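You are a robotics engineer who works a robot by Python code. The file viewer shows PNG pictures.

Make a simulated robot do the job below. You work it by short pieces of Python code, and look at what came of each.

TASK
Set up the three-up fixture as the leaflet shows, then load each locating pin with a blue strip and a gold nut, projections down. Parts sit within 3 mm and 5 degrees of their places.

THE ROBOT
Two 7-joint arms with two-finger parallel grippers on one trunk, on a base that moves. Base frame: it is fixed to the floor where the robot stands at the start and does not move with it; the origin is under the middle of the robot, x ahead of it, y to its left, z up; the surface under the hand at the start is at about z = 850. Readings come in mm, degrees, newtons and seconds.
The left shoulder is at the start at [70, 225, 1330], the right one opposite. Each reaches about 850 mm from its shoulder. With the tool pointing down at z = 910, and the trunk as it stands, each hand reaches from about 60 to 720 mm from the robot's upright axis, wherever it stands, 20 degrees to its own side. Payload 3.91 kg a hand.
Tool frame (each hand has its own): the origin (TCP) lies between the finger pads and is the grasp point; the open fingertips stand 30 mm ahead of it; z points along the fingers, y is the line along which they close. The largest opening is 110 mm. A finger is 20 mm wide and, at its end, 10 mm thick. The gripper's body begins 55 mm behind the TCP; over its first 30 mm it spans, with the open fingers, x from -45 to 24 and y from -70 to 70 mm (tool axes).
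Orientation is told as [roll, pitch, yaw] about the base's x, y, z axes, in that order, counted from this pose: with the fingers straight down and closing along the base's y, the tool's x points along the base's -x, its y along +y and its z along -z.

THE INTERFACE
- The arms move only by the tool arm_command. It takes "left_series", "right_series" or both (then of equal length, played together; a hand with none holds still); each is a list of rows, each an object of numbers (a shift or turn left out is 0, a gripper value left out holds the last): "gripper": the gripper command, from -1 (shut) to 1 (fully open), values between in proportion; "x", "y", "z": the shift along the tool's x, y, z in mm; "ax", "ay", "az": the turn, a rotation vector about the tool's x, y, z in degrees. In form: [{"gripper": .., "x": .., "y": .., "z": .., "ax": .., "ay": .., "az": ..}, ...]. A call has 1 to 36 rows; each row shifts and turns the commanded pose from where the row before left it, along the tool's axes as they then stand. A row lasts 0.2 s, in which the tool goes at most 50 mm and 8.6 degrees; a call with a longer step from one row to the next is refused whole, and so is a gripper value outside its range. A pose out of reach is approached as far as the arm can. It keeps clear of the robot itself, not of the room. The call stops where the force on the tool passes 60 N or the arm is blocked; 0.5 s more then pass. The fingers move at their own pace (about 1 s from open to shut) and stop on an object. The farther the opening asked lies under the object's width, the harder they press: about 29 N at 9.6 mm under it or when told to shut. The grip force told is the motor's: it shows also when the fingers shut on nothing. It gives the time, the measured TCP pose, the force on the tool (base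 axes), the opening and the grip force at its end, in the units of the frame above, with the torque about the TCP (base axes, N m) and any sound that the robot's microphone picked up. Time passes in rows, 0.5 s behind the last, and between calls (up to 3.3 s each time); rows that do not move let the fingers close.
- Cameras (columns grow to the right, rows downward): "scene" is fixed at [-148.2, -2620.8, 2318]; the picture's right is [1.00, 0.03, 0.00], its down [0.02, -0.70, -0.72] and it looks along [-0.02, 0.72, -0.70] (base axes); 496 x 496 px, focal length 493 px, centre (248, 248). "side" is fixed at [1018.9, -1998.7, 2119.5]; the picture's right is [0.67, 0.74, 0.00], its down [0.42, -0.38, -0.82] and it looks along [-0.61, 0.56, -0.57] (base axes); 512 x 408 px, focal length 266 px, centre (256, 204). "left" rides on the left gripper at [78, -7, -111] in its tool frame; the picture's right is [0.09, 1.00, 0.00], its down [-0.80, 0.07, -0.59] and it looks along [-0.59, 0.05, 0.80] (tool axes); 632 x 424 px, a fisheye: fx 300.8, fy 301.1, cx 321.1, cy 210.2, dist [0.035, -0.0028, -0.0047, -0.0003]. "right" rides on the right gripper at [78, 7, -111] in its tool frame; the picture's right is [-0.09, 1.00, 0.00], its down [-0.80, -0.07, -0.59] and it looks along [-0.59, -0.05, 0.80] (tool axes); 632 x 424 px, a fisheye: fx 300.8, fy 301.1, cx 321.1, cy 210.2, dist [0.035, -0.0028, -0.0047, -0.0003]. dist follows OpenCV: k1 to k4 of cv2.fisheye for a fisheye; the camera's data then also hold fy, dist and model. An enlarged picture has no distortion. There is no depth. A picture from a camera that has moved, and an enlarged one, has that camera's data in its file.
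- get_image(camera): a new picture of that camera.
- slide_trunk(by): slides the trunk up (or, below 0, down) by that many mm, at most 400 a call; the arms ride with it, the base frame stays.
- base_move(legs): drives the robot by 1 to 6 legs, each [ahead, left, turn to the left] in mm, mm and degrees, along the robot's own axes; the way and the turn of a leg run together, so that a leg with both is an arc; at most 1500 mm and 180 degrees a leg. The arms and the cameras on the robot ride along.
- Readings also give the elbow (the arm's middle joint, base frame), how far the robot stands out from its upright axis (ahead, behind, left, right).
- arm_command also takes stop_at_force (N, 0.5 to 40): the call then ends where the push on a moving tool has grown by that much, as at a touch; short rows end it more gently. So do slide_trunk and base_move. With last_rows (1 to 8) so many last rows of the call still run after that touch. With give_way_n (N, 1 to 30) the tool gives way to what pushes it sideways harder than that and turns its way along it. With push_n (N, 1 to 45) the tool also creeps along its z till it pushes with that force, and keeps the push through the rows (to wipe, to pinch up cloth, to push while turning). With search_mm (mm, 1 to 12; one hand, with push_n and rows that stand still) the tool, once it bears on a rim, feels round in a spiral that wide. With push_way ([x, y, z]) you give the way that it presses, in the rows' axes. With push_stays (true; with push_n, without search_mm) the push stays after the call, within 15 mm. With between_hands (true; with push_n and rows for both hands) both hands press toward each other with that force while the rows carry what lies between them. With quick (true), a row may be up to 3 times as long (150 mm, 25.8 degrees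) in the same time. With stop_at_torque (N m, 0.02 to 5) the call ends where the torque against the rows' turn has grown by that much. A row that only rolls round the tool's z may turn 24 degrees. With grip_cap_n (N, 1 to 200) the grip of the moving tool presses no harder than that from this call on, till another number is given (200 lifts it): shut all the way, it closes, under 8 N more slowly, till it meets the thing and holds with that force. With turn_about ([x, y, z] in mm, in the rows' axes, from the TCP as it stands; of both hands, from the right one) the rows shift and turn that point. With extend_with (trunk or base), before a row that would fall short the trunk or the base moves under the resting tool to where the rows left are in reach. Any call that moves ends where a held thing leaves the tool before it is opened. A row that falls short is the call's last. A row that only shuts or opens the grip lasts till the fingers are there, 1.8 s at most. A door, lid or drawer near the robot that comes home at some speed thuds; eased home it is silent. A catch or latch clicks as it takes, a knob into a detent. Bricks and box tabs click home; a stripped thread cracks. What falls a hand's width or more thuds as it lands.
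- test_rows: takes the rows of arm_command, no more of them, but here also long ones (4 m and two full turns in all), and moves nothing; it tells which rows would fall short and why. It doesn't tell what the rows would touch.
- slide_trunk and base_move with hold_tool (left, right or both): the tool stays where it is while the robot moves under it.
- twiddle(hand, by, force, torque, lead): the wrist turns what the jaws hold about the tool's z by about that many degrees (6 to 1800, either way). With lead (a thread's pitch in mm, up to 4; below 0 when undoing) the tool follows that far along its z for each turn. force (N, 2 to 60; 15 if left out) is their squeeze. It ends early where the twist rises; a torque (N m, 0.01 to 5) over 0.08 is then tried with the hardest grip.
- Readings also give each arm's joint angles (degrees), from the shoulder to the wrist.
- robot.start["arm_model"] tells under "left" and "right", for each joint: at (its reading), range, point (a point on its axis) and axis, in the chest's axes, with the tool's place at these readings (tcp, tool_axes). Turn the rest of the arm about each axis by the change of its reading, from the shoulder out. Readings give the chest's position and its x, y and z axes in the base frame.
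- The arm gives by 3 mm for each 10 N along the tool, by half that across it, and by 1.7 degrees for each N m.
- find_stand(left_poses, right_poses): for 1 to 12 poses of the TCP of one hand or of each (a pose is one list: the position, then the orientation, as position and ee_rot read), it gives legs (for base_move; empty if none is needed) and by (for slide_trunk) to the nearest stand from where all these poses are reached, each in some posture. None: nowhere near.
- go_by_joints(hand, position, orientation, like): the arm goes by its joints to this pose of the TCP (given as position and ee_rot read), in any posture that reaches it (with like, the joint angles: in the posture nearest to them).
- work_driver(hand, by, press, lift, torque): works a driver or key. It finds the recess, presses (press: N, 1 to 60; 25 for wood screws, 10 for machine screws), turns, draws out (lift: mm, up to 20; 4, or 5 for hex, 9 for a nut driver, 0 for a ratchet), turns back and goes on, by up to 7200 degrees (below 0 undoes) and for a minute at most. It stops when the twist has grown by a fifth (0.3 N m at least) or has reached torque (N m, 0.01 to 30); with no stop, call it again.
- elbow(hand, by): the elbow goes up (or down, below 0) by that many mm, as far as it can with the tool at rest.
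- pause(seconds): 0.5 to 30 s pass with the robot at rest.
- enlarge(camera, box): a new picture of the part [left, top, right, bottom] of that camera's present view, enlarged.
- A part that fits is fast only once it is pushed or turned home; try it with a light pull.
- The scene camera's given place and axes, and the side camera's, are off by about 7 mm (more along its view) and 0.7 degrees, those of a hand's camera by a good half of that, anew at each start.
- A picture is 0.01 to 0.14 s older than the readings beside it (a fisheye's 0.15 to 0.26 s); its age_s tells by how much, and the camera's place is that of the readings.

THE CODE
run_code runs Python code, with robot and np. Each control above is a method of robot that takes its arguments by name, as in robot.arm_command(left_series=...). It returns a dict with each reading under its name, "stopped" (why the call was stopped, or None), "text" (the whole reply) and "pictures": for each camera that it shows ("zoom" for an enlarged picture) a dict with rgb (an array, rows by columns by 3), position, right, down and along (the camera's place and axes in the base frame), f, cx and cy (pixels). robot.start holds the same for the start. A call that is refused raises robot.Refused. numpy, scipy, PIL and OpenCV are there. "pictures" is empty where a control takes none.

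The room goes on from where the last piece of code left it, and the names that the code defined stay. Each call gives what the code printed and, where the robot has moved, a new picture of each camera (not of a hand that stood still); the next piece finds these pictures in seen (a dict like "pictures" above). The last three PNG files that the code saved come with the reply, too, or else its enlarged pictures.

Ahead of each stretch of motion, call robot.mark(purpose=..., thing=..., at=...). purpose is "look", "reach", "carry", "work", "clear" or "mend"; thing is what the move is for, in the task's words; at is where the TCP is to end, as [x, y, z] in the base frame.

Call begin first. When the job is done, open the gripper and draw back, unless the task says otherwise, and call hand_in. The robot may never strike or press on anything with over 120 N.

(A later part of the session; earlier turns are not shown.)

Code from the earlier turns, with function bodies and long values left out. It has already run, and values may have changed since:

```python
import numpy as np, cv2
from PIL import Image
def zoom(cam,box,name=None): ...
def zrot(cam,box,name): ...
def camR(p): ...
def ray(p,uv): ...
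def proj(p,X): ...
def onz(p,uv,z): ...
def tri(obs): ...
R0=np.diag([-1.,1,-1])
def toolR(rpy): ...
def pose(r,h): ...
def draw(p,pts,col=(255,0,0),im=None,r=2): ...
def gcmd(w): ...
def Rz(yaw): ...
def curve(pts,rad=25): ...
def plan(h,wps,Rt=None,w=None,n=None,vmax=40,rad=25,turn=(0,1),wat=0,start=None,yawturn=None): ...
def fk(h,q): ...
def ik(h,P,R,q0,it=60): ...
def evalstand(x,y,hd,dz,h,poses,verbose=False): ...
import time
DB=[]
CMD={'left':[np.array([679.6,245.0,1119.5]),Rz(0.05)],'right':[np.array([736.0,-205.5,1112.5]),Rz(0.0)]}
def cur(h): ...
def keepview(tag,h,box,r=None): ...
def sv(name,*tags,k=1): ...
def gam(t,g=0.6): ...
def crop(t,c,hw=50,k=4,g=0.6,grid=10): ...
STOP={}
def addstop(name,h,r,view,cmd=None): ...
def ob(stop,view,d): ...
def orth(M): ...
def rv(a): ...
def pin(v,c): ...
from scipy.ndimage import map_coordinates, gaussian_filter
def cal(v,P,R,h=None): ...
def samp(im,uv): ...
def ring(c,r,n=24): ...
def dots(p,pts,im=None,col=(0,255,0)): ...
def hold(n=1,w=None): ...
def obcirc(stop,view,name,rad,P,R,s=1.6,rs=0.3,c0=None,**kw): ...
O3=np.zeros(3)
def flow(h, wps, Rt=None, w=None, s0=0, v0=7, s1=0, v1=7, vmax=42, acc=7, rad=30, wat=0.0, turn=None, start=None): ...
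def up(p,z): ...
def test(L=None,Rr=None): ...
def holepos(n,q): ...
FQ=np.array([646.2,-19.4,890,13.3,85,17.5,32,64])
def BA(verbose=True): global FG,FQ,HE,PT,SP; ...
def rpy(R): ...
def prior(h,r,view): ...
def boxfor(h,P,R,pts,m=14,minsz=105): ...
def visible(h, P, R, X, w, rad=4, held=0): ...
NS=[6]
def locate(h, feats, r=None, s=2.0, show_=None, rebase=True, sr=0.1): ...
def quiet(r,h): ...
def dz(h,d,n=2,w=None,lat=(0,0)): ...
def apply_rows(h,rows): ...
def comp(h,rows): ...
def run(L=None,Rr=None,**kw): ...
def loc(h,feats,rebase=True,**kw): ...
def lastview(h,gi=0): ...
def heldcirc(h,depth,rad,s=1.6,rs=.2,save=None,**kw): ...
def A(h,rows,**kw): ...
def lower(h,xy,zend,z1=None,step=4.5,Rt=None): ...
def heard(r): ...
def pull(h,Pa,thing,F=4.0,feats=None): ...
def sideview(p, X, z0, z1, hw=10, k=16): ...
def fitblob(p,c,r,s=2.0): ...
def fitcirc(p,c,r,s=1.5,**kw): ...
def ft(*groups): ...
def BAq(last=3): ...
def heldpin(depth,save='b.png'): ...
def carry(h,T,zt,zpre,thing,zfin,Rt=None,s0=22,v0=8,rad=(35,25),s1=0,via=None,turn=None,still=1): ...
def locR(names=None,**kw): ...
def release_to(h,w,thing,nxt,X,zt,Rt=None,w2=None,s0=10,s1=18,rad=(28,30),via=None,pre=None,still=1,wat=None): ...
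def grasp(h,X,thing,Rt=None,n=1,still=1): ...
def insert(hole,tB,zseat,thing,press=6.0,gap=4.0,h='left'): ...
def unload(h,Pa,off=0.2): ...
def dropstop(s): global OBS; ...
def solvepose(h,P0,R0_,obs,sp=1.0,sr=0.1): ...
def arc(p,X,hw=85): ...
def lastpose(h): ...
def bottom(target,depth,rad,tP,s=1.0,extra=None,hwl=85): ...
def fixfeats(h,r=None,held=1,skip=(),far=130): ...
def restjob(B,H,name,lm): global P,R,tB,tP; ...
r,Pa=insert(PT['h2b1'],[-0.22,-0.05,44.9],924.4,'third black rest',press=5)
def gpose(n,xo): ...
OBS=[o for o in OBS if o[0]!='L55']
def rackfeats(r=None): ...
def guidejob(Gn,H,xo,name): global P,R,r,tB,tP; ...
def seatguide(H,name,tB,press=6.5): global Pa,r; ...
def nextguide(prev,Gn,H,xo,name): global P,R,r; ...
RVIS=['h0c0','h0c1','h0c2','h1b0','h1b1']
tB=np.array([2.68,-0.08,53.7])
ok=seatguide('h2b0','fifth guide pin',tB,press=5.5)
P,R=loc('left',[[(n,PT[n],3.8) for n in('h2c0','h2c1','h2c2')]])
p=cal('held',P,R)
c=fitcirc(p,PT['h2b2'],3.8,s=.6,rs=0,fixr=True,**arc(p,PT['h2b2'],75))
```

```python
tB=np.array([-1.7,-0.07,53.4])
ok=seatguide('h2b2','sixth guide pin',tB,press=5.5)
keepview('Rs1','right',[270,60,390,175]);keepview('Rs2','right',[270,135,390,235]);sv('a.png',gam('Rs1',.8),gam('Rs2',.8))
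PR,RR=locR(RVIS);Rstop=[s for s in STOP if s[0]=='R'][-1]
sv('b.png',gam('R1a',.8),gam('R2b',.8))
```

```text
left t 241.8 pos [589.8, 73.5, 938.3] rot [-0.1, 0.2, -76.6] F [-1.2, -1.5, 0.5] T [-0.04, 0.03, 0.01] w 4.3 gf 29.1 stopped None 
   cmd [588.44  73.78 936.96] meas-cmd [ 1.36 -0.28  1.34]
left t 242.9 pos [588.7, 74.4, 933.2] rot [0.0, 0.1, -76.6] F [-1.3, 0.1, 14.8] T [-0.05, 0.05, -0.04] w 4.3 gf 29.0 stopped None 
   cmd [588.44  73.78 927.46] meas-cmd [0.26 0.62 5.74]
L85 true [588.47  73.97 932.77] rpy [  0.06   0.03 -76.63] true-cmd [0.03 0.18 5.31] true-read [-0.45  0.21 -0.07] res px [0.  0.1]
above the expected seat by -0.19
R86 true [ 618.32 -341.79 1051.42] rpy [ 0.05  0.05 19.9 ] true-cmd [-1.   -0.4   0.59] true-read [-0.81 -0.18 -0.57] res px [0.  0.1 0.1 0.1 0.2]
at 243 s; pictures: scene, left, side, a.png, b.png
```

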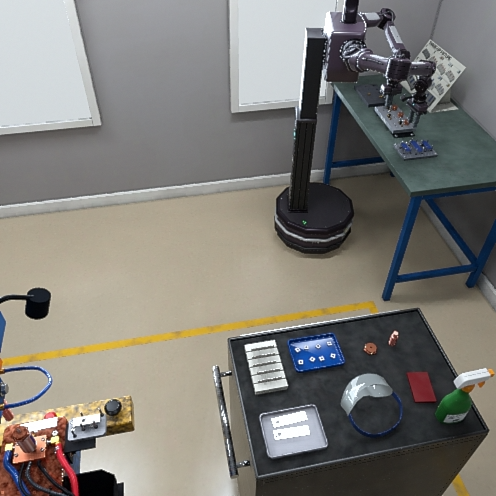

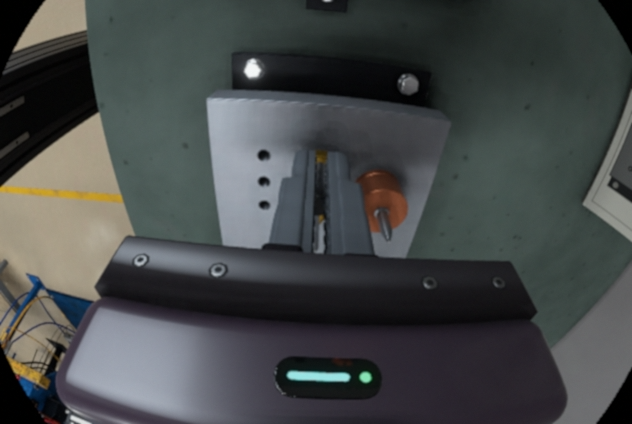

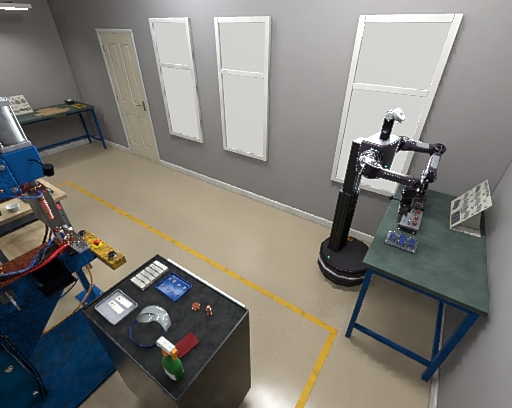

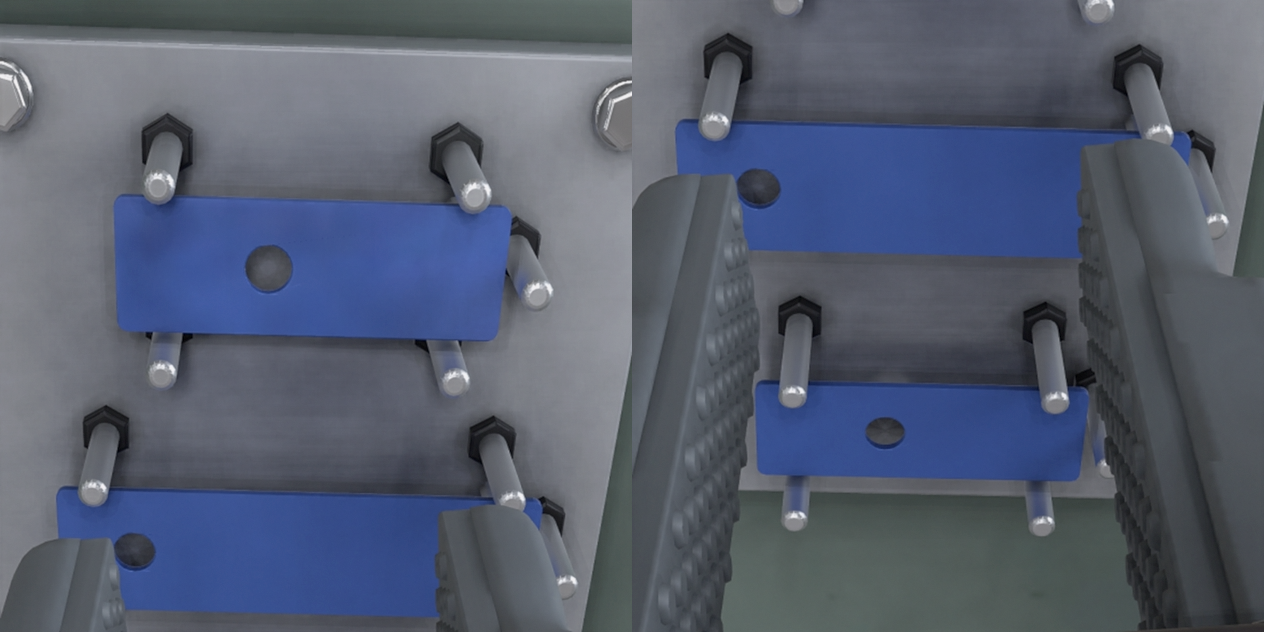

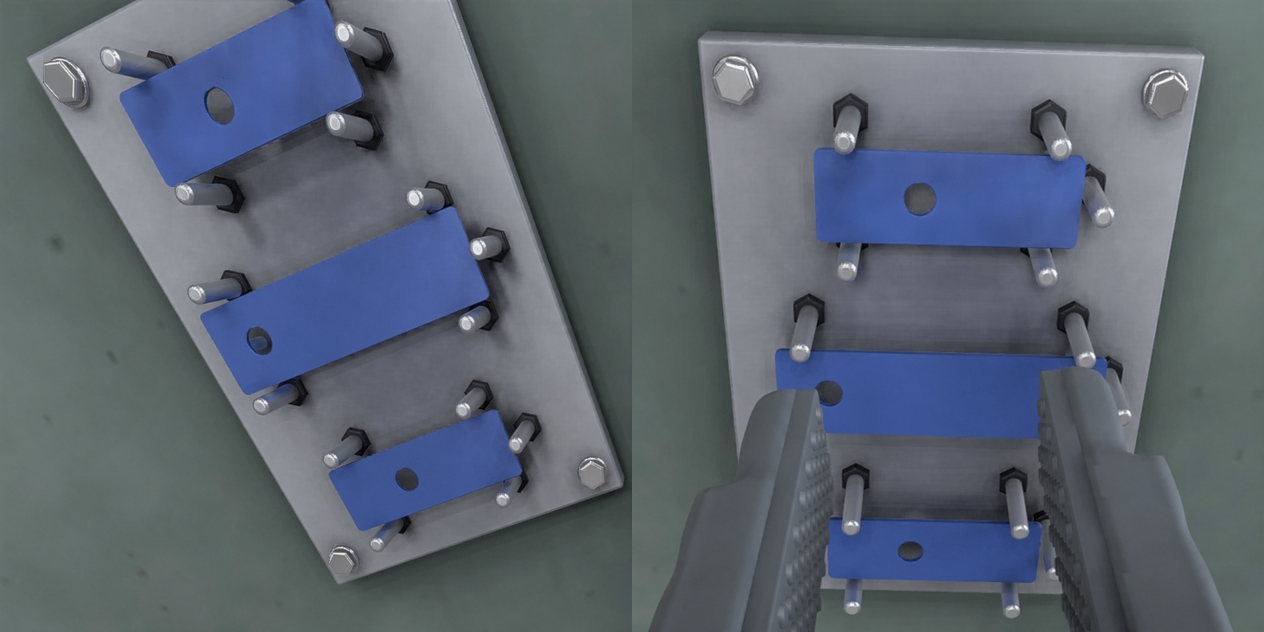

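```python
ob(Rstop,'Rs1',dict(Ta0=(159,187),Ta1=(474,196),Ta2=(538,294),Ta3=(161,374),Ta4=(455,381),Tb0=(93,491),Tb2=(565,585),Ha=(268.5,269),Hb=(135,552)))
ob(Rstop,'Rs2',dict(Tb0=(82,126),Tb2=(585,225),Tc0=(161,396),Tc1=(424,402),Tc3=(162,520),Tc4=(410,525),Hb=(127,189),Hc=(253,433)))
ob('R1','R1a',dict(Ta0=(110,60),Ta3=(183,194),Ta2=(344,33),Ta4=(335,122),Tb0=(197,294),Tb1=(415,199),Tb2=(479,248),Tb3=(262,406),Tb4=(467,323),Tc0=(331,460),Tc1=(463,410),Tc2=(516,446),Tc3=(377,545),Tc4=(503,499),Ha=(219,105),Hb=(259,341),Hc=(406,479)))
ob('R0','z5',dict(Ta0=(134,268),Ta1=(277,223),Tb1=(402,352),Tb2=(458,382),Tb4=(449,428),Tc1=(445,484),Tc2=(496,507),Tc4=(485,545),Ha=(226,278),Hc=(393,517)))
ob('L0','s2',dict(Ta1=(21,219),Ta2=(99,253),Ta4=(118,295),Tb1=(208,342),Tb2=(279,374),Tb4=(295,411),Tc1=(321,458),Tc2=(379,481),Tc4=(389,511),Ha=(33,257),Hb=(135,383),Hc=(316,476),Tb0=(41,363),Tb3=(136,431),Tc0=(218,469),Tc3=(289,522),Ta3=(5,312)))
for n in('h0a','h1a','h2a'): obcirc('R1','R1b',n,8.7,*SP['R1'],s=2.4,rs=0,fixr=True)
keep={'L0','L2','L3','R0','R1','R2','L5','L13','L17','L20','L21','L23','L30','L34','L38','L42','L47','L52','R24','R31','R37',Rstop}
ALLSTOP,ALLSP,ALLOBS=dict(STOP),dict(SP),list(OBS)
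for s_ in list(STOP):
    if s_ not in keep: dropstop(s_)
oldPT=dict(PT);t0=time.time();BAq(3);print(time.time()-t0)
print('fixture shift',PT['h1a']-oldPT['h1a'],'rack shift',PT['G3']-oldPT['G3'])
for n in sorted(PT):
    if n[0] in'TH':print(n,PT[n])
```

```text
h0a [-1.02  0.12  0.  ] 8.7 0.281
h1a [-1.75  0.62  0.  ] 8.7 0.342
h2a [-1.97  0.63  0.  ] 8.7 0.286
rms 0.45624511858030226 1.6515591263681684 HE [-1.98  1.05  2.25 -0.15  0.36  0.13  1.54 -1.88 -3.13  0.04  0.14  0.2 ] finger [ 0.78  9.74 30.01] FQ [647.45 -19.16 889.61  13.35  84.97  17.5   35.87  67.86]
L47 [579.95 -34.87 940.54] [ 0.15  0.23  0.84  0.06 -0.1   0.15] rpy [ -0.02   0.12 -16.65] [-1.65 -0.   -0.96]
L52 [591.92  54.33 939.91] [-0.18 -0.27 -0.49  0.08 -0.04 -0.  ] rpy [ -0.01   0.08 -16.7 ] [-0.46 -1.03 -1.59]
R86 [ 618.38 -341.42 1051.47] [-0.82 -0.12  0.37 -0.05  0.05  0.12] rpy [ 0.07  0.06 19.92] [-0.94 -0.03  0.64]
big [('L0a', 'S3', array([-2.1, -0.7])), ('L2b', 'G4', array([-2.1, -0.8])), ('R0c', 'G4', array([-2.2,  0.3])), ('R0c', 'B2', array([1.9, 0.2])), ('L42_2', 'h2c1', array([-0.4,  2.3]))]
5.203359365463257
fixture shift [0.12 0.17 0.05] rack shift [-0.07 -0.02 -0.18]
Ha [ 621.48 -341.59  885.53]
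Hb [ 686.   -353.9   885.89]
Hc [ 738.11 -313.95  885.64]
Ta0 [ 609.69 -364.95  896.4 ]
Ta1 [ 596.74 -310.65  896.53]
Ta2 [ 609.9  -293.39  896.48]
Ta3 [ 642.74 -357.27  896.2 ]
Ta4 [ 629.48 -302.65  896.32]
Tb0 [ 669.54 -365.16  896.73]
Tb1 [ 650.32 -283.04  897.11]
Tb2 [ 664.84 -265.77  896.79]
Tb3 [ 705.47 -356.13  896.65]
Tb4 [ 686.06 -274.71  896.54]
Tc0 [ 726.23 -337.22  896.53]
Tc1 [ 713.28 -282.75  896.68]
Tc2 [ 726.83 -265.82  896.83]
Tc3 [ 759.41 -329.56  896.58]
Tc4 [ 746.4  -274.88  896.55]
at 243 s; pictures: none, as the robot has not moved
```

```python
for i in range(6): pass
U=np.array([np.cos(np.radians(FQ[3])),np.sin(np.radians(FQ[3])),0]);W=np.array([-U[1],U[0],0])
def rect(p,c,ax,L0,L1,hw,k=10):
    # picture resampled on the level plane through c; columns along ax, rows along its left
    ax=np.array(ax,float);ay=np.array([-ax[1],ax[0],0]);a=np.arange(L0,L1,1/k);b=np.arange(hw,-hw,-1/k)
    Q=np.array(c)+a[None,:,None]*ax+b[:,None,None]*ay
    return samp(p['rgb'].astype(float),proj(p,Q.reshape(-1,3))).reshape(len(b),len(a),3),a,b
def blue(im): return (im[...,2]-im[...,0])/(im.sum(2)+20)
def edges(p,c,ax,Ls,hw=20,L0=-35,L1=90,name=None):
    im,a,b=rect(p,c,ax,L0,L1,hw);B=gaussian_filter(blue(im),1);thr=0.5*np.median(B[(np.abs(b)<9)][:,(a>8)&(a<25)])+0.01;out=[]
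    def cross(prof,coord,i0,step):
        i=i0
        while 0<i+step<len(prof)-1 and prof[i+step]>thr:i+=step
        f=(prof[i]-thr)/(prof[i]-prof[i+step]+1e-9);return coord[i]+f*(coord[i+step]-coord[i])
    for L in Ls:
        prof=B[:,np.abs(a-L)<1].mean(1);out.append((L,cross(prof,b,np.abs(b-8).argmin(),-1),cross(prof,b,np.abs(b+8).argmin(),1)))
    ends=[]
    for y in(-7,7):
        prof=B[np.abs(b-y)<1].mean(0);ends.append((cross(prof,a,np.abs(a+6).argmin(),-1),cross(prof,a,np.abs(a-10).argmin(),1)))
    out=np.array(out);print(name,'width',(out[:,1]-out[:,2]),'mid',(out[:,1]+out[:,2])/2,'ends',np.round(ends,1).tolist())
    return im.astype(np.uint8),out
ims=[]
for v,st,n,Ls in[('Rs1',Rstop,'Ha',(-10,0,15,28)),('R1a','R1','Ha',(-10,0,15)),('R1a','R1','Hb',(8,20,40,60)),('Rs2',Rstop,'Hb',(10,20,40,55)),('R1a','R1','Hc',(-10,0,15,28)),('Rs2',Rstop,'Hc',(-10,0,15,28))]:
    p=cal(v,*SP[st]);c=fitcirc(p,up(PT[n],885.7),4.2,s=1.2,rs=.5);print(c);im,_=edges(p,c[0],W,Ls,name=n+' '+v);ims.append(im)
Image.fromarray(np.vstack([ims[0],ims[2],ims[4]])).save('a.png')
```

```text
(array([ 621.43, -341.73,  885.7 ]), np.float64(4.512316638570173), 0.046446828780355776)
Ha Rs1 width [25.6  25.56 25.57 25.5 ] mid [0.01 0.04 0.04 0.05] ends [[-29.1, 44.9], [-29.1, 45.1]]
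(array([ 621.48, -341.49,  885.7 ]), np.float64(4.511471700681047), 0.0646398932702058)
Ha R1a width [25.4  25.19 25.21] mid [-0.15 -0.24 -0.25] ends [[-28.9, 45.6], [-28.9, 45.4]]
(array([ 685.91, -354.04,  885.7 ]), np.float64(4.470904787885007), 0.039676106101936864)
Hb R1a width [28.62 28.22 28.36 28.35] mid [-0.29 -0.25 -0.29 -0.3 ] ends [[-15.9, 86.5], [-15.9, 86.3]]
(array([ 686.  , -354.15,  885.7 ]), np.float64(4.454653020349121), 0.04310654373412624)
Hb Rs2 width [28.87 28.93 28.9  28.97] mid [0.32 0.32 0.32 0.35] ends [[-75.2, 65.8], [-16.0, 64.5]]
(array([ 737.99, -314.09,  885.7 ]), np.float64(4.417000799189683), 0.0565848389513838)
Hc R1a width [26.35 25.35 25.35 25.24] mid [-0.13 -0.07 -0.05 -0.11] ends [[-28.9, 45.6], [-29.0, 45.7]]
(array([ 738.19, -314.02,  885.7 ]), np.float64(4.420922232083999), 0.0396042399407168)
Hc Rs2 width [26.28 26.22 26.36 26.12] mid [0.64 0.61 0.67 0.58] ends [[-29.0, 45.0], [-18.7, 35.6]]
at 243 s; pictures: a.png
```

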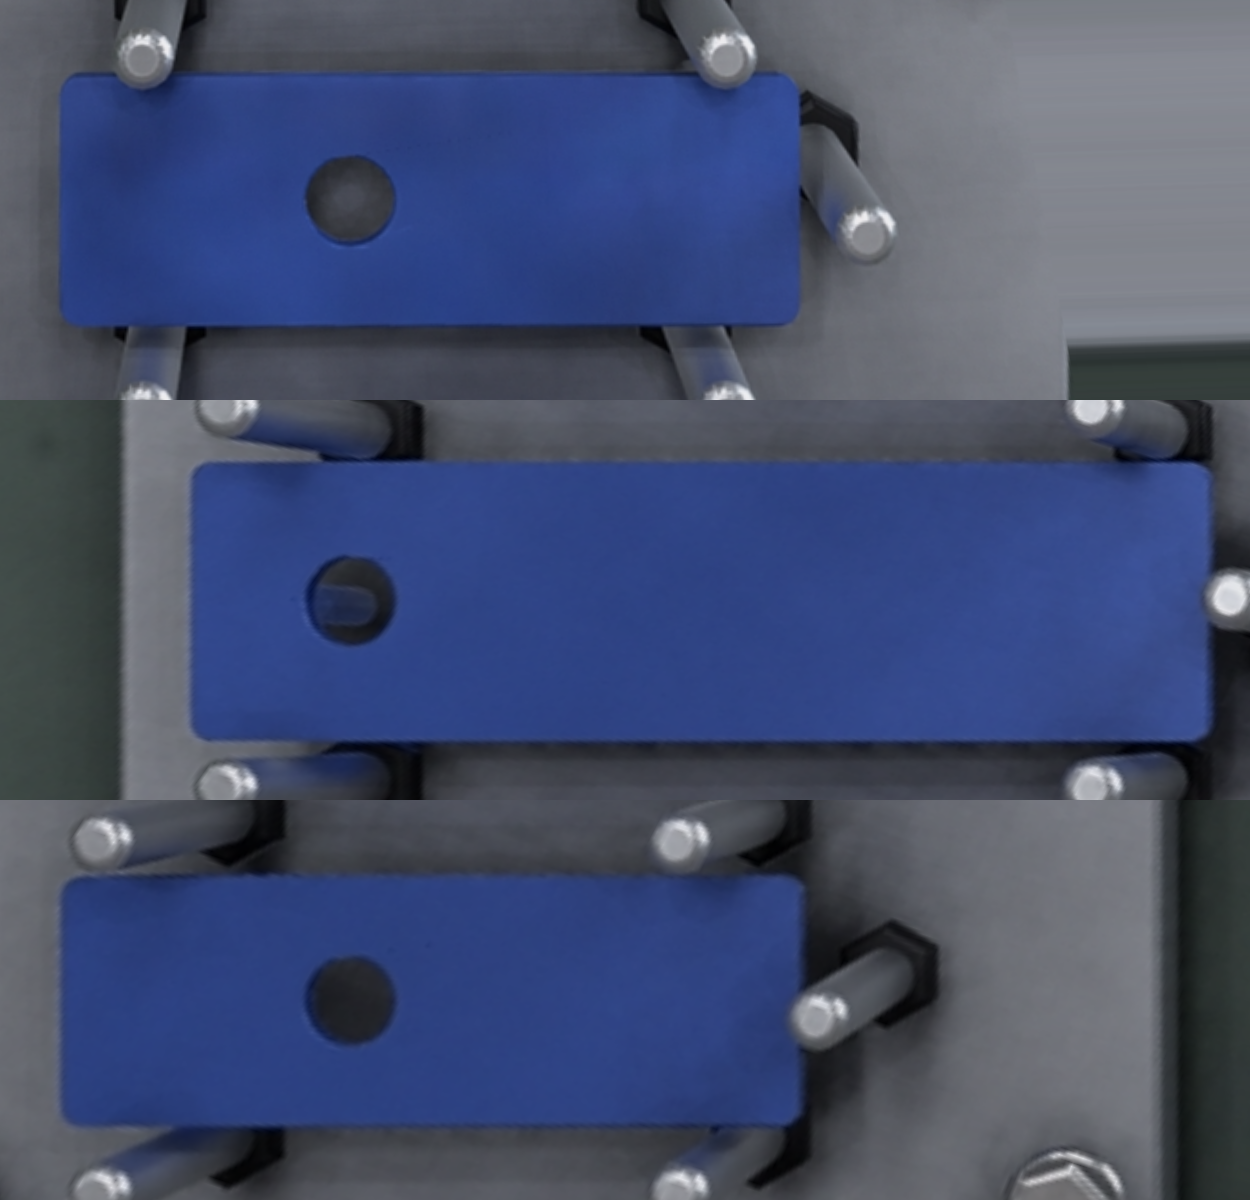

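```python
for s_,v_ in ALLSP.items():
    if s_ not in SP: pass
def hexpts(c,af,ang): a=np.radians(ang+30+60*np.arange(6));return np.array(c)+af/np.sqrt(3)*np.c_[np.cos(a),np.sin(a),0*a]
def fithex(p,c,af=13.6,s=1.4,angs=np.arange(0,60,2.),afs=None,faces=None):
    # ang: heading of a flat's normal
    im=gaussian_filter((p['rgb']/255.)**.7,(1,1,0));t=np.linspace(-0.38,0.38,9)
    def score(x):
        cc=np.array([x[0],x[1],c[2]]);a=np.radians(x[2]+60*np.arange(6));n=np.c_[np.cos(a),np.sin(a),0*a];tt=np.c_[-np.sin(a),np.cos(a),0*a]
        X=cc+n[:,None]*x[3]/2+tt[:,None]*t[None,:,None]*x[3]/np.sqrt(3)
        g=np.linalg.norm(samp(im,proj(p,(X+.15*n[:,None]).reshape(-1,3)))-samp(im,proj(p,(X-.15*n[:,None]).reshape(-1,3))),axis=1)
        return -np.sqrt(g).mean()
    from scipy.optimize import minimize
    cand=sorted((score([c[0]+dx,c[1]+dy,a,af]),c[0]+dx,c[1]+dy,a) for dx in np.arange(-s,s+.01,.35) for dy in np.arange(-s,s+.01,.35) for a in angs)[:3]
    x=min((minimize(score,[*q[1:],af],method='Nelder-Mead',options=dict(initial_simplex=np.array([*q[1:],af])+np.vstack([np.zeros(4),np.diag([.2,.2,1.5,.2])]),xatol=.01,fatol=1e-5)) for q in cand),key=lambda o:o.fun).x
    return np.array([x[0],x[1],c[2]]),x[2],x[3]
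t3=[v for v in DB if v['tag']=='t3'][-1]
ims=[];NUT={}
for n,v,st,X in[('NA','L28_2','L28',PT['NA']),('NA','L20_2','L20',PT['NA']),('NB',t3,'L20',PT['NB']),('NB','L2a','L2',PT['NB']),('NC','L55_2','L55',up(PT['S1'],885)),('NC','L20_3','L20',up(PT['S1'],885))]:
    p=cal(v,*ALLSP[st]);c,a,af=fithex(p,X);print(n,c,round(a,1),round(af,2));NUT[n]=(c,a)
    im=dots(p,hexpts(c,af,a));uv=proj(p,c);hw=int(np.ptp(proj(p,ring(c,11)),axis=0).max()/2);ims.append(cv2.resize(crop(im,uv,hw,4,1,1000),(400,400),interpolation=cv2.INTER_AREA))
Image.fromarray(np.vstack([np.hstack(ims[0::2]),np.hstack(ims[1::2])])).save('a.png');print(PT['S1'],PT['S2'],PT['S3'])
```

```text
NA [512.88 275.1  878.33] 30.4 13.9
NA [512.22 276.1  878.33] 30.2 13.7
NB [580.57 244.26 878.48] 20.7 14.85
NB [580.15 243.49 878.48] 19.9 13.81
NC [610.41 203.87 885.  ] 43.4 13.85
NC [610.25 204.08 885.  ] 43.8 13.75
[609.88 204.05 884.52] [602.41 235.21 885.2 ] [595.16 266.2  885.29]
at 243 s; pictures: a.png
```

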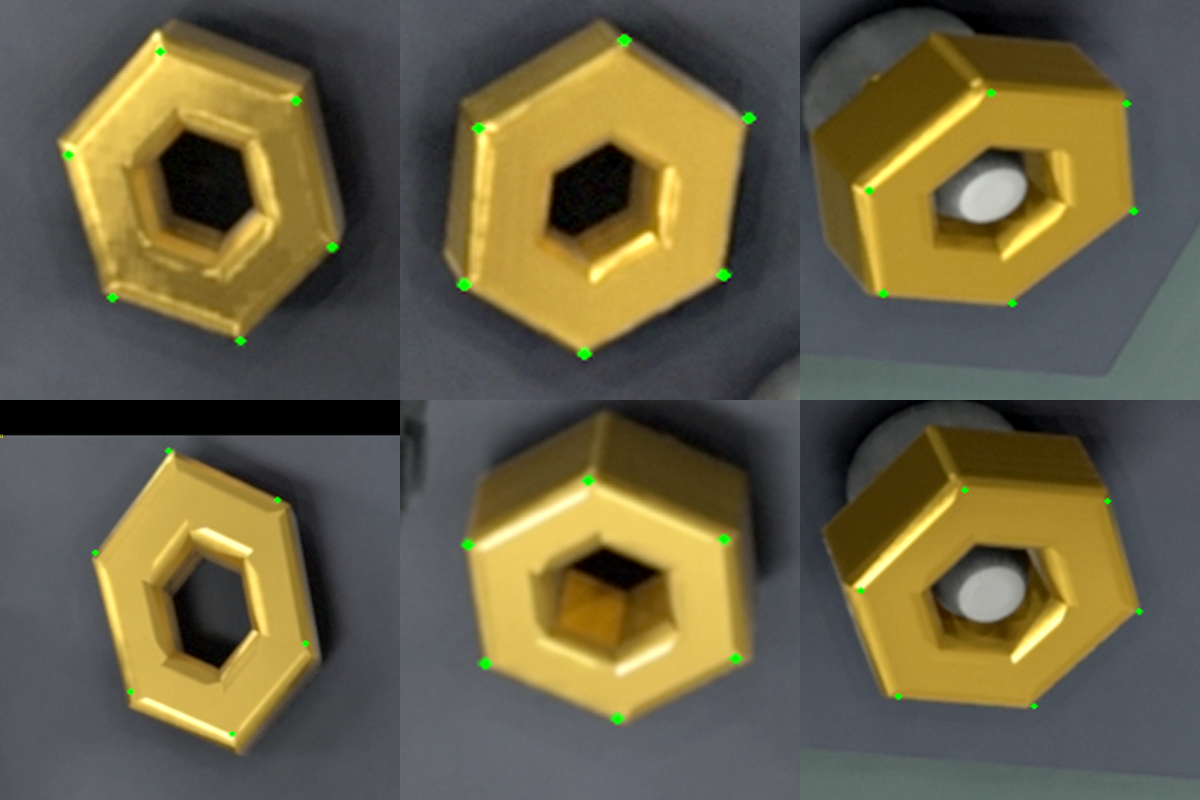

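```python
PT['NA']=np.array([512.4,275.8,878.4]);PT['NB']=np.array([580.3,244.1,878.5]);PT['NC']=np.array([610.2,204.05,885.])
RNA=toolR([0,0,-59.7])
robot.mark(purpose='clear',thing='sixth guide pin',at=list(up(PT['NA'],945)))
A('left',unload('left',Pa,0)+hold(1,16));P=cur('left')[0]
rows=flow('left',[up(P,980),up(PT['NA'],980),up(PT['NA'],945)],RNA,s0=27,v0=10,rad=[20,30],w=24,wat=45,turn=(40,5));test(rows);r=A('left',rows)
CMD['right']=[np.array([619.2,-341.5,1051.0]),toolR([0.05,0.08,19.87])]
RS=toolR([0,0,103.35]);RP=toolR([0,0,193.35])
ga=up(PT['Ha']+21.1*W,911.2)
rows=flow('right',[up(ga+[0,-3,0],985),up(ga,934)],RS,w=37,rad=30,turn=(0,6));print(len(rows));test(Rr=rows)
robot.mark(purpose='reach',thing='first short blue strip',at=list(ga))
r=A('right',rows+hold(4));print(r['right_joint angles'])
keepview('t','right',[235,40,415,220]);sv('a.png',dots(cal('t',*cur('right')),np.vstack([ring(PT[n],1.6,8) for n in PT if n[0]=='T']+[ring(PT['Ha'],4.5)])))
```

```text
left t 244.4 pos [588.6, 74.7, 933.5] rot [-0.2, 0.1, -76.6] F [1.2, 0.3, 0.6] T [-0.02, 0.02, 0.03] w 15.7 gf 0.0 stopped None 
   cmd [588.44  73.78 932.77] meas-cmd [0.16 0.92 0.73]
left t 248.0 pos [513.0, 278.3, 946.1] rot [-0.1, -0.1, -59.9] F [0.4, -0.9, -0.2] T [0.01, -0.06, -0.01] w 23.7 gf 0.0 stopped None 
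   cmd [512.4 275.8 945. ] meas-cmd [0.6 2.5 1.1]
14
right t 251.7 pos [616.7, -320.0, 934.2] rot [0.0, 0.2, 103.5] F [0.2, 0.2, 0.4] T [0.01, 0.02, -0.02] w 37.4 gf 0.1 stopped None 
   cmd [ 616.6  -321.06  934.  ] meas-cmd [0.1  1.06 0.2 ]
[94.2, 56.1, -123.1, 111.1, -61.4, -8.3, 38.7]
at 252 s; pictures: scene, right, left, side, a.png
```

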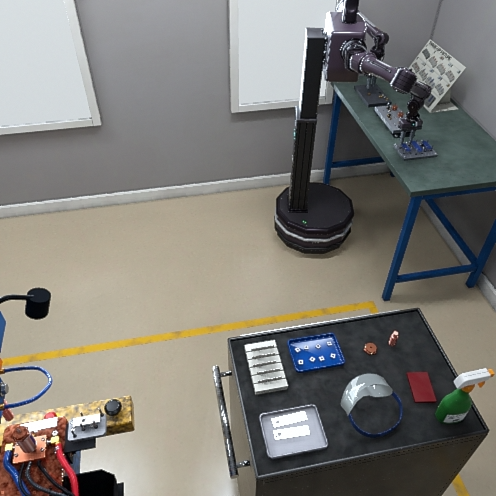

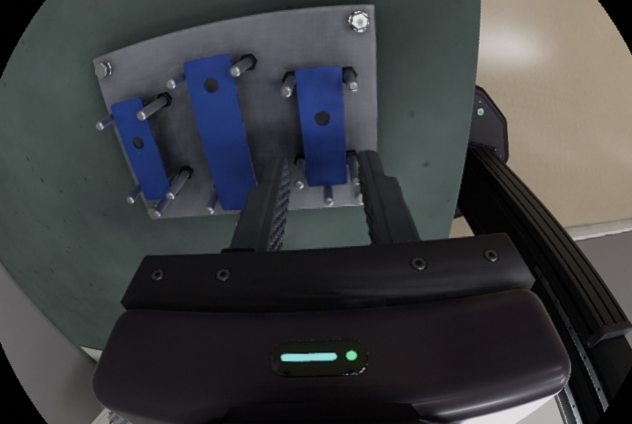

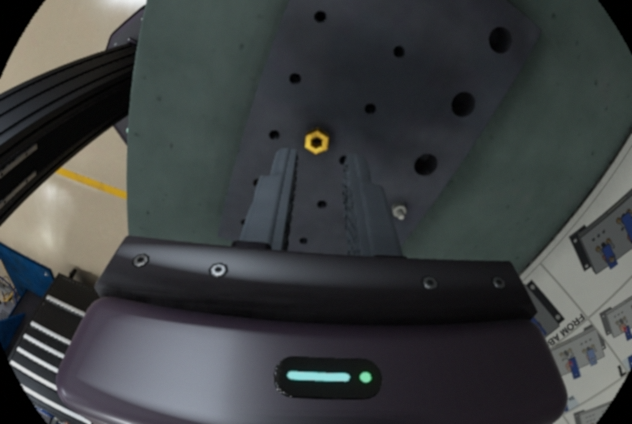

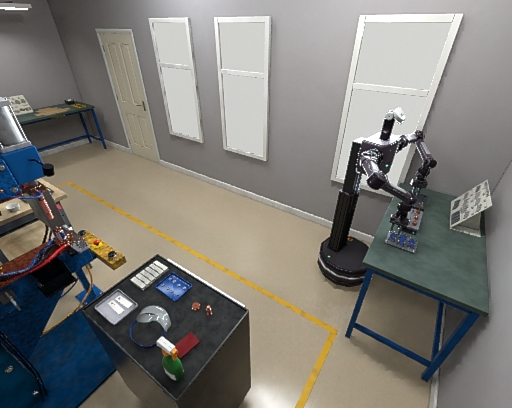

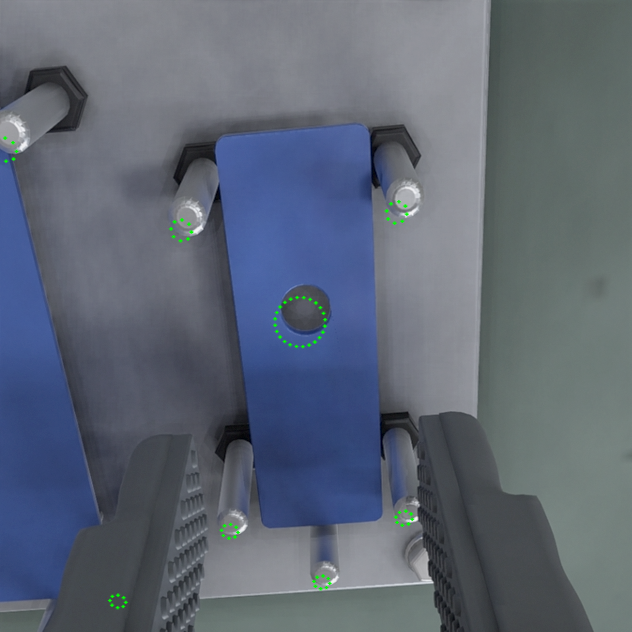

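```python
keepview('Ra','right',[268,55,378,165]);keepview('Rb','right',[275,130,385,235]);keepview('Rc','right',[85,40,265,225])
NS[0]+=1;Ra_=f'R{NS[0]}';addstop(Ra_,'right',r,'Ra',cur('right'))
sv('a.png',gam('Ra',.8),gam('Rb',.8),gam('Rc',.8))
```

```text
at 252 s; pictures: a.png
```

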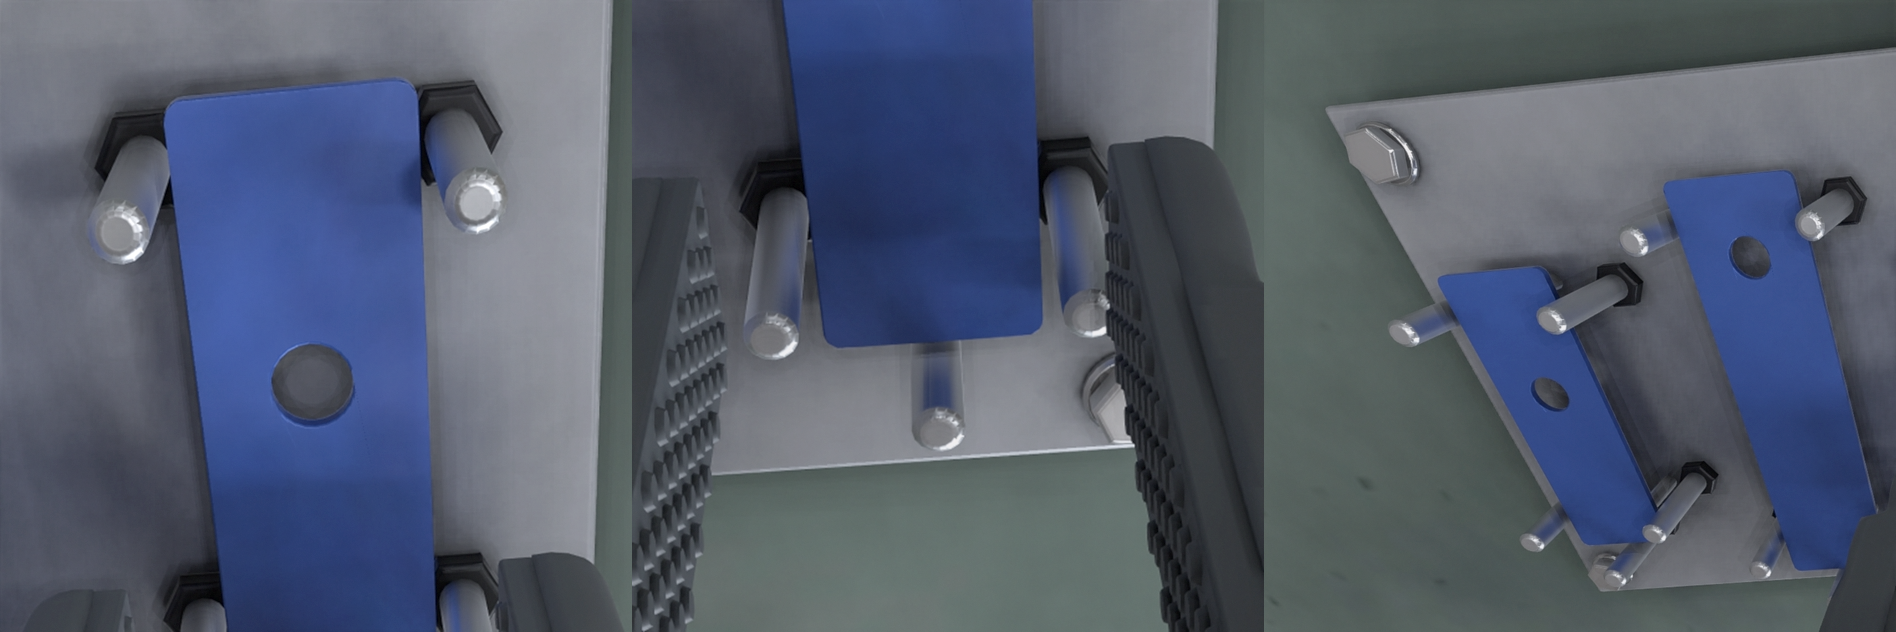

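```python
ob(Ra_,'Ra',dict(Ta3=(119,232),Ta0=(477,200),Ha=(313,385)))
ob(Ra_,'Rb',dict(Ta4=(140,338),Ta1=(458,316),Ta2=(308,430)))
ob(Ra_,'Rc',dict(Tc3=(138,334),Tc0=(288,320),Tb3=(369,242),Tb0=(545,224),Tc4=(267,543),Tc1=(390,533),Tc2=(350,579),Tb4=(496,570),Hb=(486,257),Hc=(286,395)))
oldPT=dict(PT);BAq(2)
for n in('NA',):PT[n]=oldPT[n]
PT['NB']=oldPT['NB']
print('fixture shift',PT['h1a']-oldPT['h1a'],'rack shift',PT['G3']-oldPT['G3'])
for n in('Ha','Hb','Hc','Ta0','Ta1','Ta4','Tb0','Tb3','Tc0','Tc4'):print(n,PT[n])
P,R=SP[Ra_];p=cal('Ra',P,R);c=fitcirc(p,PT['Ha'],4.5,s=.8,rs=.2);print(c,'in tool',R.T@(c[0]-P))
keepview('t','right',[260,50,400,210]);im,o=edges(cal('t',P,R),c[0],W,(-12,0,12,24,42),name='a')
```

```text
rms 0.4704244193756167 1.667296650064313 HE [-2.09  1.08  2.43 -0.15  0.36  0.12  1.34 -1.89 -3.03  0.03  0.1   0.21] finger [ 0.71  9.72 30.  ] FQ [647.49 -19.27 889.4   13.34  84.98  17.51  35.88  67.87]
R86 [ 618.31 -341.72 1051.81] [-0.89 -0.42  0.71 -0.06  0.07  0.09] rpy [ 0.07  0.09 19.89] [-1.   -0.33  0.98]
R87 [ 617.25 -319.24  933.94] [ 0.55  0.76 -0.26  0.03 -0.01  0.13] rpy [ -0.01   0.17 103.63] [ 0.64  1.82 -0.06]
big [('L0a', 'S3', array([-2.1, -0.7])), ('L2b', 'G4', array([-2.1, -0.8])), ('R0c', 'G4', array([-2.3,  0.3])), ('R0c', 'B2', array([1.9, 0.2])), ('L42_2', 'h2c1', array([-0.4,  2.3]))]
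fixture shift [ 0.04 -0.11 -0.21] rack shift [ 0.06 -0.06 -0.18]
Ha [ 621.49 -342.02  885.13]
Hb [ 686.08 -354.38  885.45]
Hc [ 738.13 -314.22  885.4 ]
Ta0 [ 609.6  -365.44  896.01]
Ta1 [ 596.78 -310.78  896.43]
Ta4 [ 629.56 -302.84  896.23]
Tb0 [ 669.72 -365.6   896.38]
Tb3 [ 705.69 -356.71  896.23]
Tc0 [ 726.31 -337.63  896.13]
Tc4 [ 746.54 -275.17  896.33]
(array([ 621.5 , -341.99,  885.13]), np.float64(4.513041121066646), 0.02736644850030427) in tool [22.97  1.25 48.88]
a width [25.09 25.12 25.12 25.7  24.93] mid [-0.23 -0.22 -0.16 -0.08 -0.08] ends [[-29.3, 44.8], [-29.3, 44.9]]
at 252 s; pictures: 527_zoom.png
```

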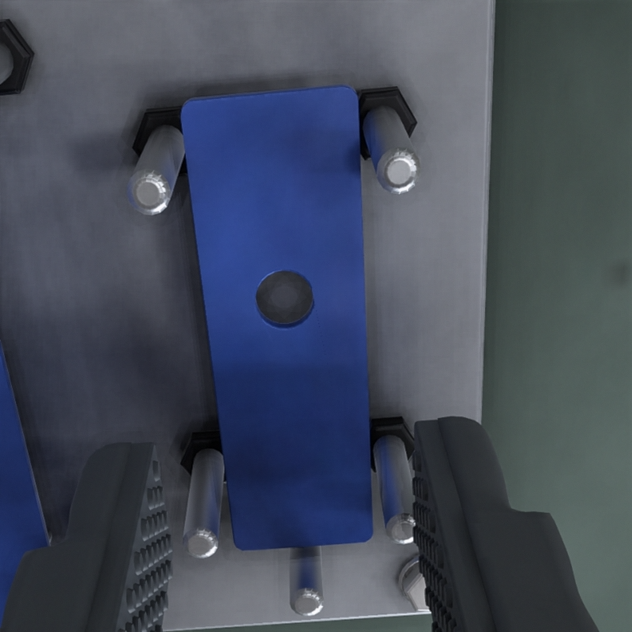

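```python
CMD['right']=[P.copy(),toolR([0.0,0.15,103.55])];RS=toolR([0,0,103.45])
ZS=885.3;ZE=889.4+21.85
def holderfeats(names): return [[(n,PT[n],1.7) for n in g.split()] for g in names]
def stripmeas(zs,guess,Ls,name,box=(262,70,392,200),save='a.png'):
    # hole and edges of the strip in the tool frame, for a top face zs below the TCP
    keepview('sm','right',box);p=cal('sm',O3,R0);c,r_,e=fitcirc(p,[-guess,0,-zs],4.5,s=2.4,rs=.3);im,o=edges(p,c,[1,0,0],Ls,name=name,L0=-20,L1=60)
    mid=(o[:,1]+o[:,2])/2;k=np.polyfit(o[:,0],mid,1);print('hole in tool',R0.T@c,'r',round(r_,2),'slant deg',round(np.degrees(k[0]),2))
    sv(save,dots(p,ring(c,r_)));return R0.T@c,np.degrees(k[0]),r_
ga=up(c[0]+21.1*W,ZS-4.5+30)
robot.mark(purpose='reach',thing='first short blue strip',at=list(ga))
r=A('right',lower('right',ga,ga[2],z1=930,step=4.5,Rt=RS)+hold(2),stop_at_force=4)
th,sl,rr=stripmeas(25.5,21,(-12,-6,0,6),'a',box=(262,60,392,210))
```

```text
right t 253.7 pos [615.5, -323.0, 910.6] rot [0.0, -0.2, 103.4] F [-0.3, 0.2, 0.0] T [-0.01, -0.02, -0.01] w 37.4 gf 0.1 stopped None 
   cmd [ 616.62 -321.46  910.8 ] meas-cmd [-1.12 -1.54 -0.2 ]
a width [25.13 25.17 25.17 25.13] mid [-0.14 -0.14 -0.14 -0.13] ends [[-145.6, -451.7], [-38.5, -708.7]]
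hole in tool [19.92 -1.46 25.5 ] r 4.49 slant deg 0.03
at 254 s; pictures: scene, right, side, a.png
```

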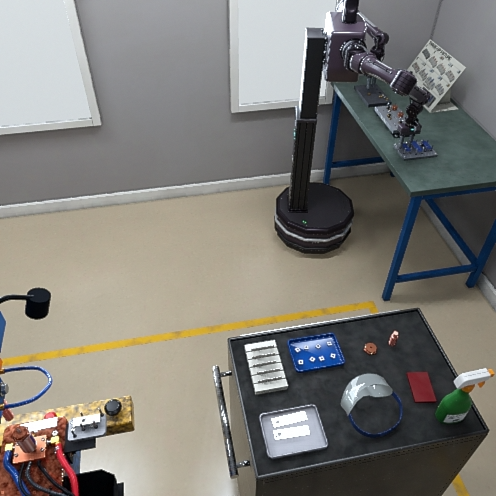

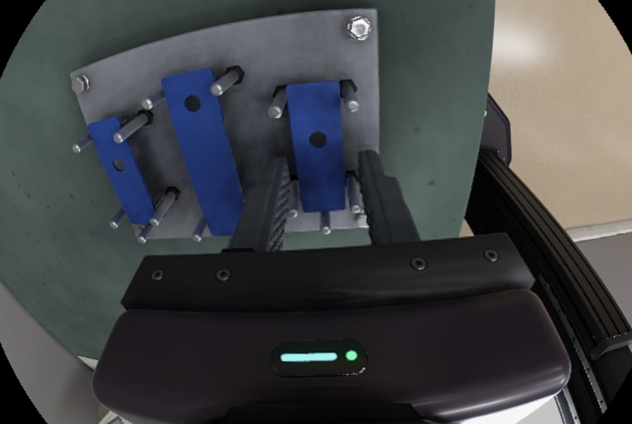

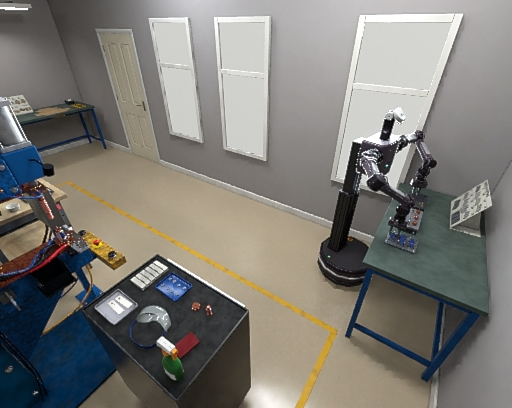

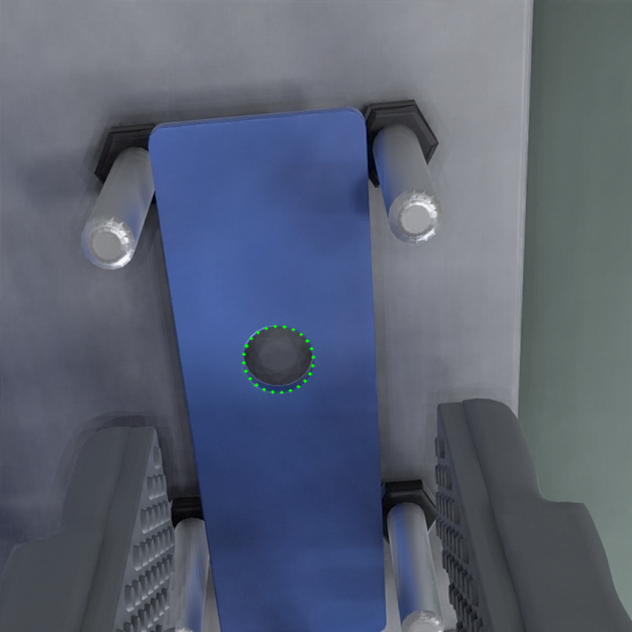

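```python
P,R=cur('right');CMD['right'][0]=P-(R@(th-[21.1,0,25.5]))
r=grasp('right',ga+0.25*(CMD['right'][0]-ga),'first short blue strip',n=2,still=2)
th,sl,rr=stripmeas(25.5,21,(-12,-6,0,6),'a',box=(262,60,392,210))
p=cal('sm',O3,R0);print([R0.T@fitcirc(p,[-(th[0]+20.1),s_*17,-(25.5-10.9)],1.7,s=2)[0] for s_ in(-1,1)])
```

```text
right t 255.2 pos [616.3, -320.8, 912.0] rot [0.1, -0.2, 103.5] F [0.3, -0.4, -0.6] T [0.02, 0.03, 0.04] w 23.9 gf 28.7 stopped None 
   cmd [ 616.34 -321.83  910.8 ] meas-cmd [-0.04  1.03  1.2 ]
a width [25.15 25.15 25.16 25.14] mid [-0.1  -0.13 -0.14 -0.17] ends [[56.3, 67.5], [-43.3, 44.9]]
hole in tool [21.63  0.05 25.5 ] r 4.5 slant deg -0.22
[array([ 42.38, -15.8 ,  14.6 ]), array([42.03, 17.4 , 14.6 ])]
at 255 s; pictures: scene, right, side, a.png
```

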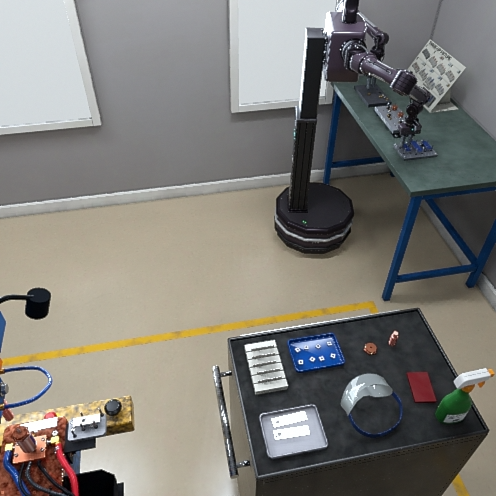

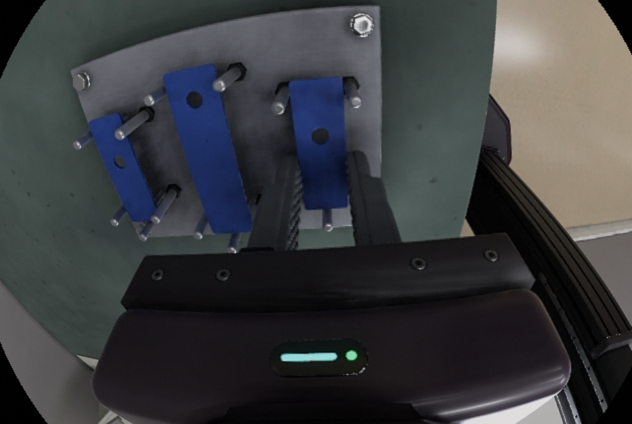

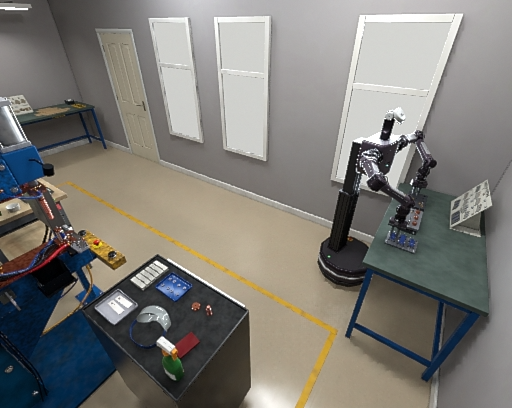

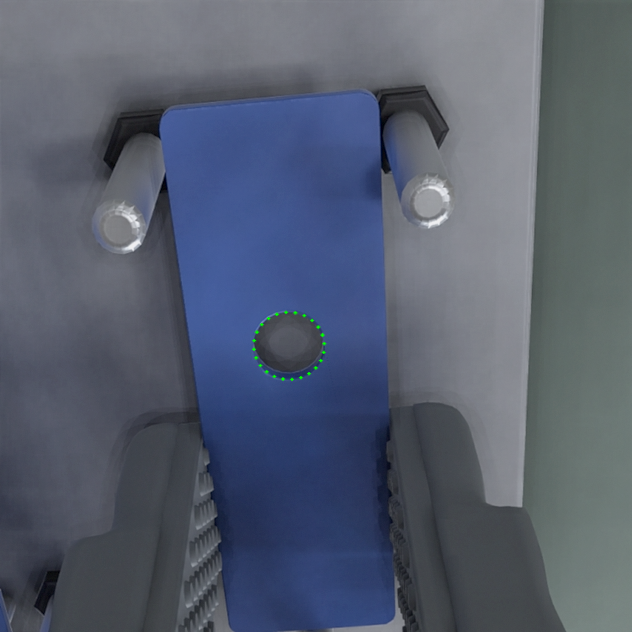

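```python
RP=toolR([0,0,193.35]);T=PT['h2a']-RP@up(th,0)
r=carry('right',T,984,966,'first short blue strip',ZE+1.5+25.5,Rt=RP,s0=20,v0=7,rad=(45,18),turn=(45,22),still=4)
print(r['right_joint angles'])
th2,sl,rr=stripmeas(25.5,21,(-12,-6,0,6),'a',box=(262,60,392,210),save='b.png')
```

```text
right t 260.5 pos [608.8, 58.0, 965.3] rot [-0.3, -0.1, -166.7] F [0.2, 0.9, -1.1] T [0.02, -0.03, -0.02] w 23.9 gf 29.3 stopped None 
   cmd [606.82  58.47 966.  ] meas-cmd [ 1.98 -0.47 -0.7 ]
[93.8, -11.3, -114.9, 81.6, -64.6, 7.2, -9.6]
a width [24.96 24.97 24.97 24.99] mid [-0.08 -0.09 -0.09 -0.08] ends [[-51.2, 88.4], [-44.7, 45.4]]
hole in tool [22.16 -0.01 25.5 ] r 4.12 slant deg -0.01
at 261 s; pictures: scene, right, side, b.png
```

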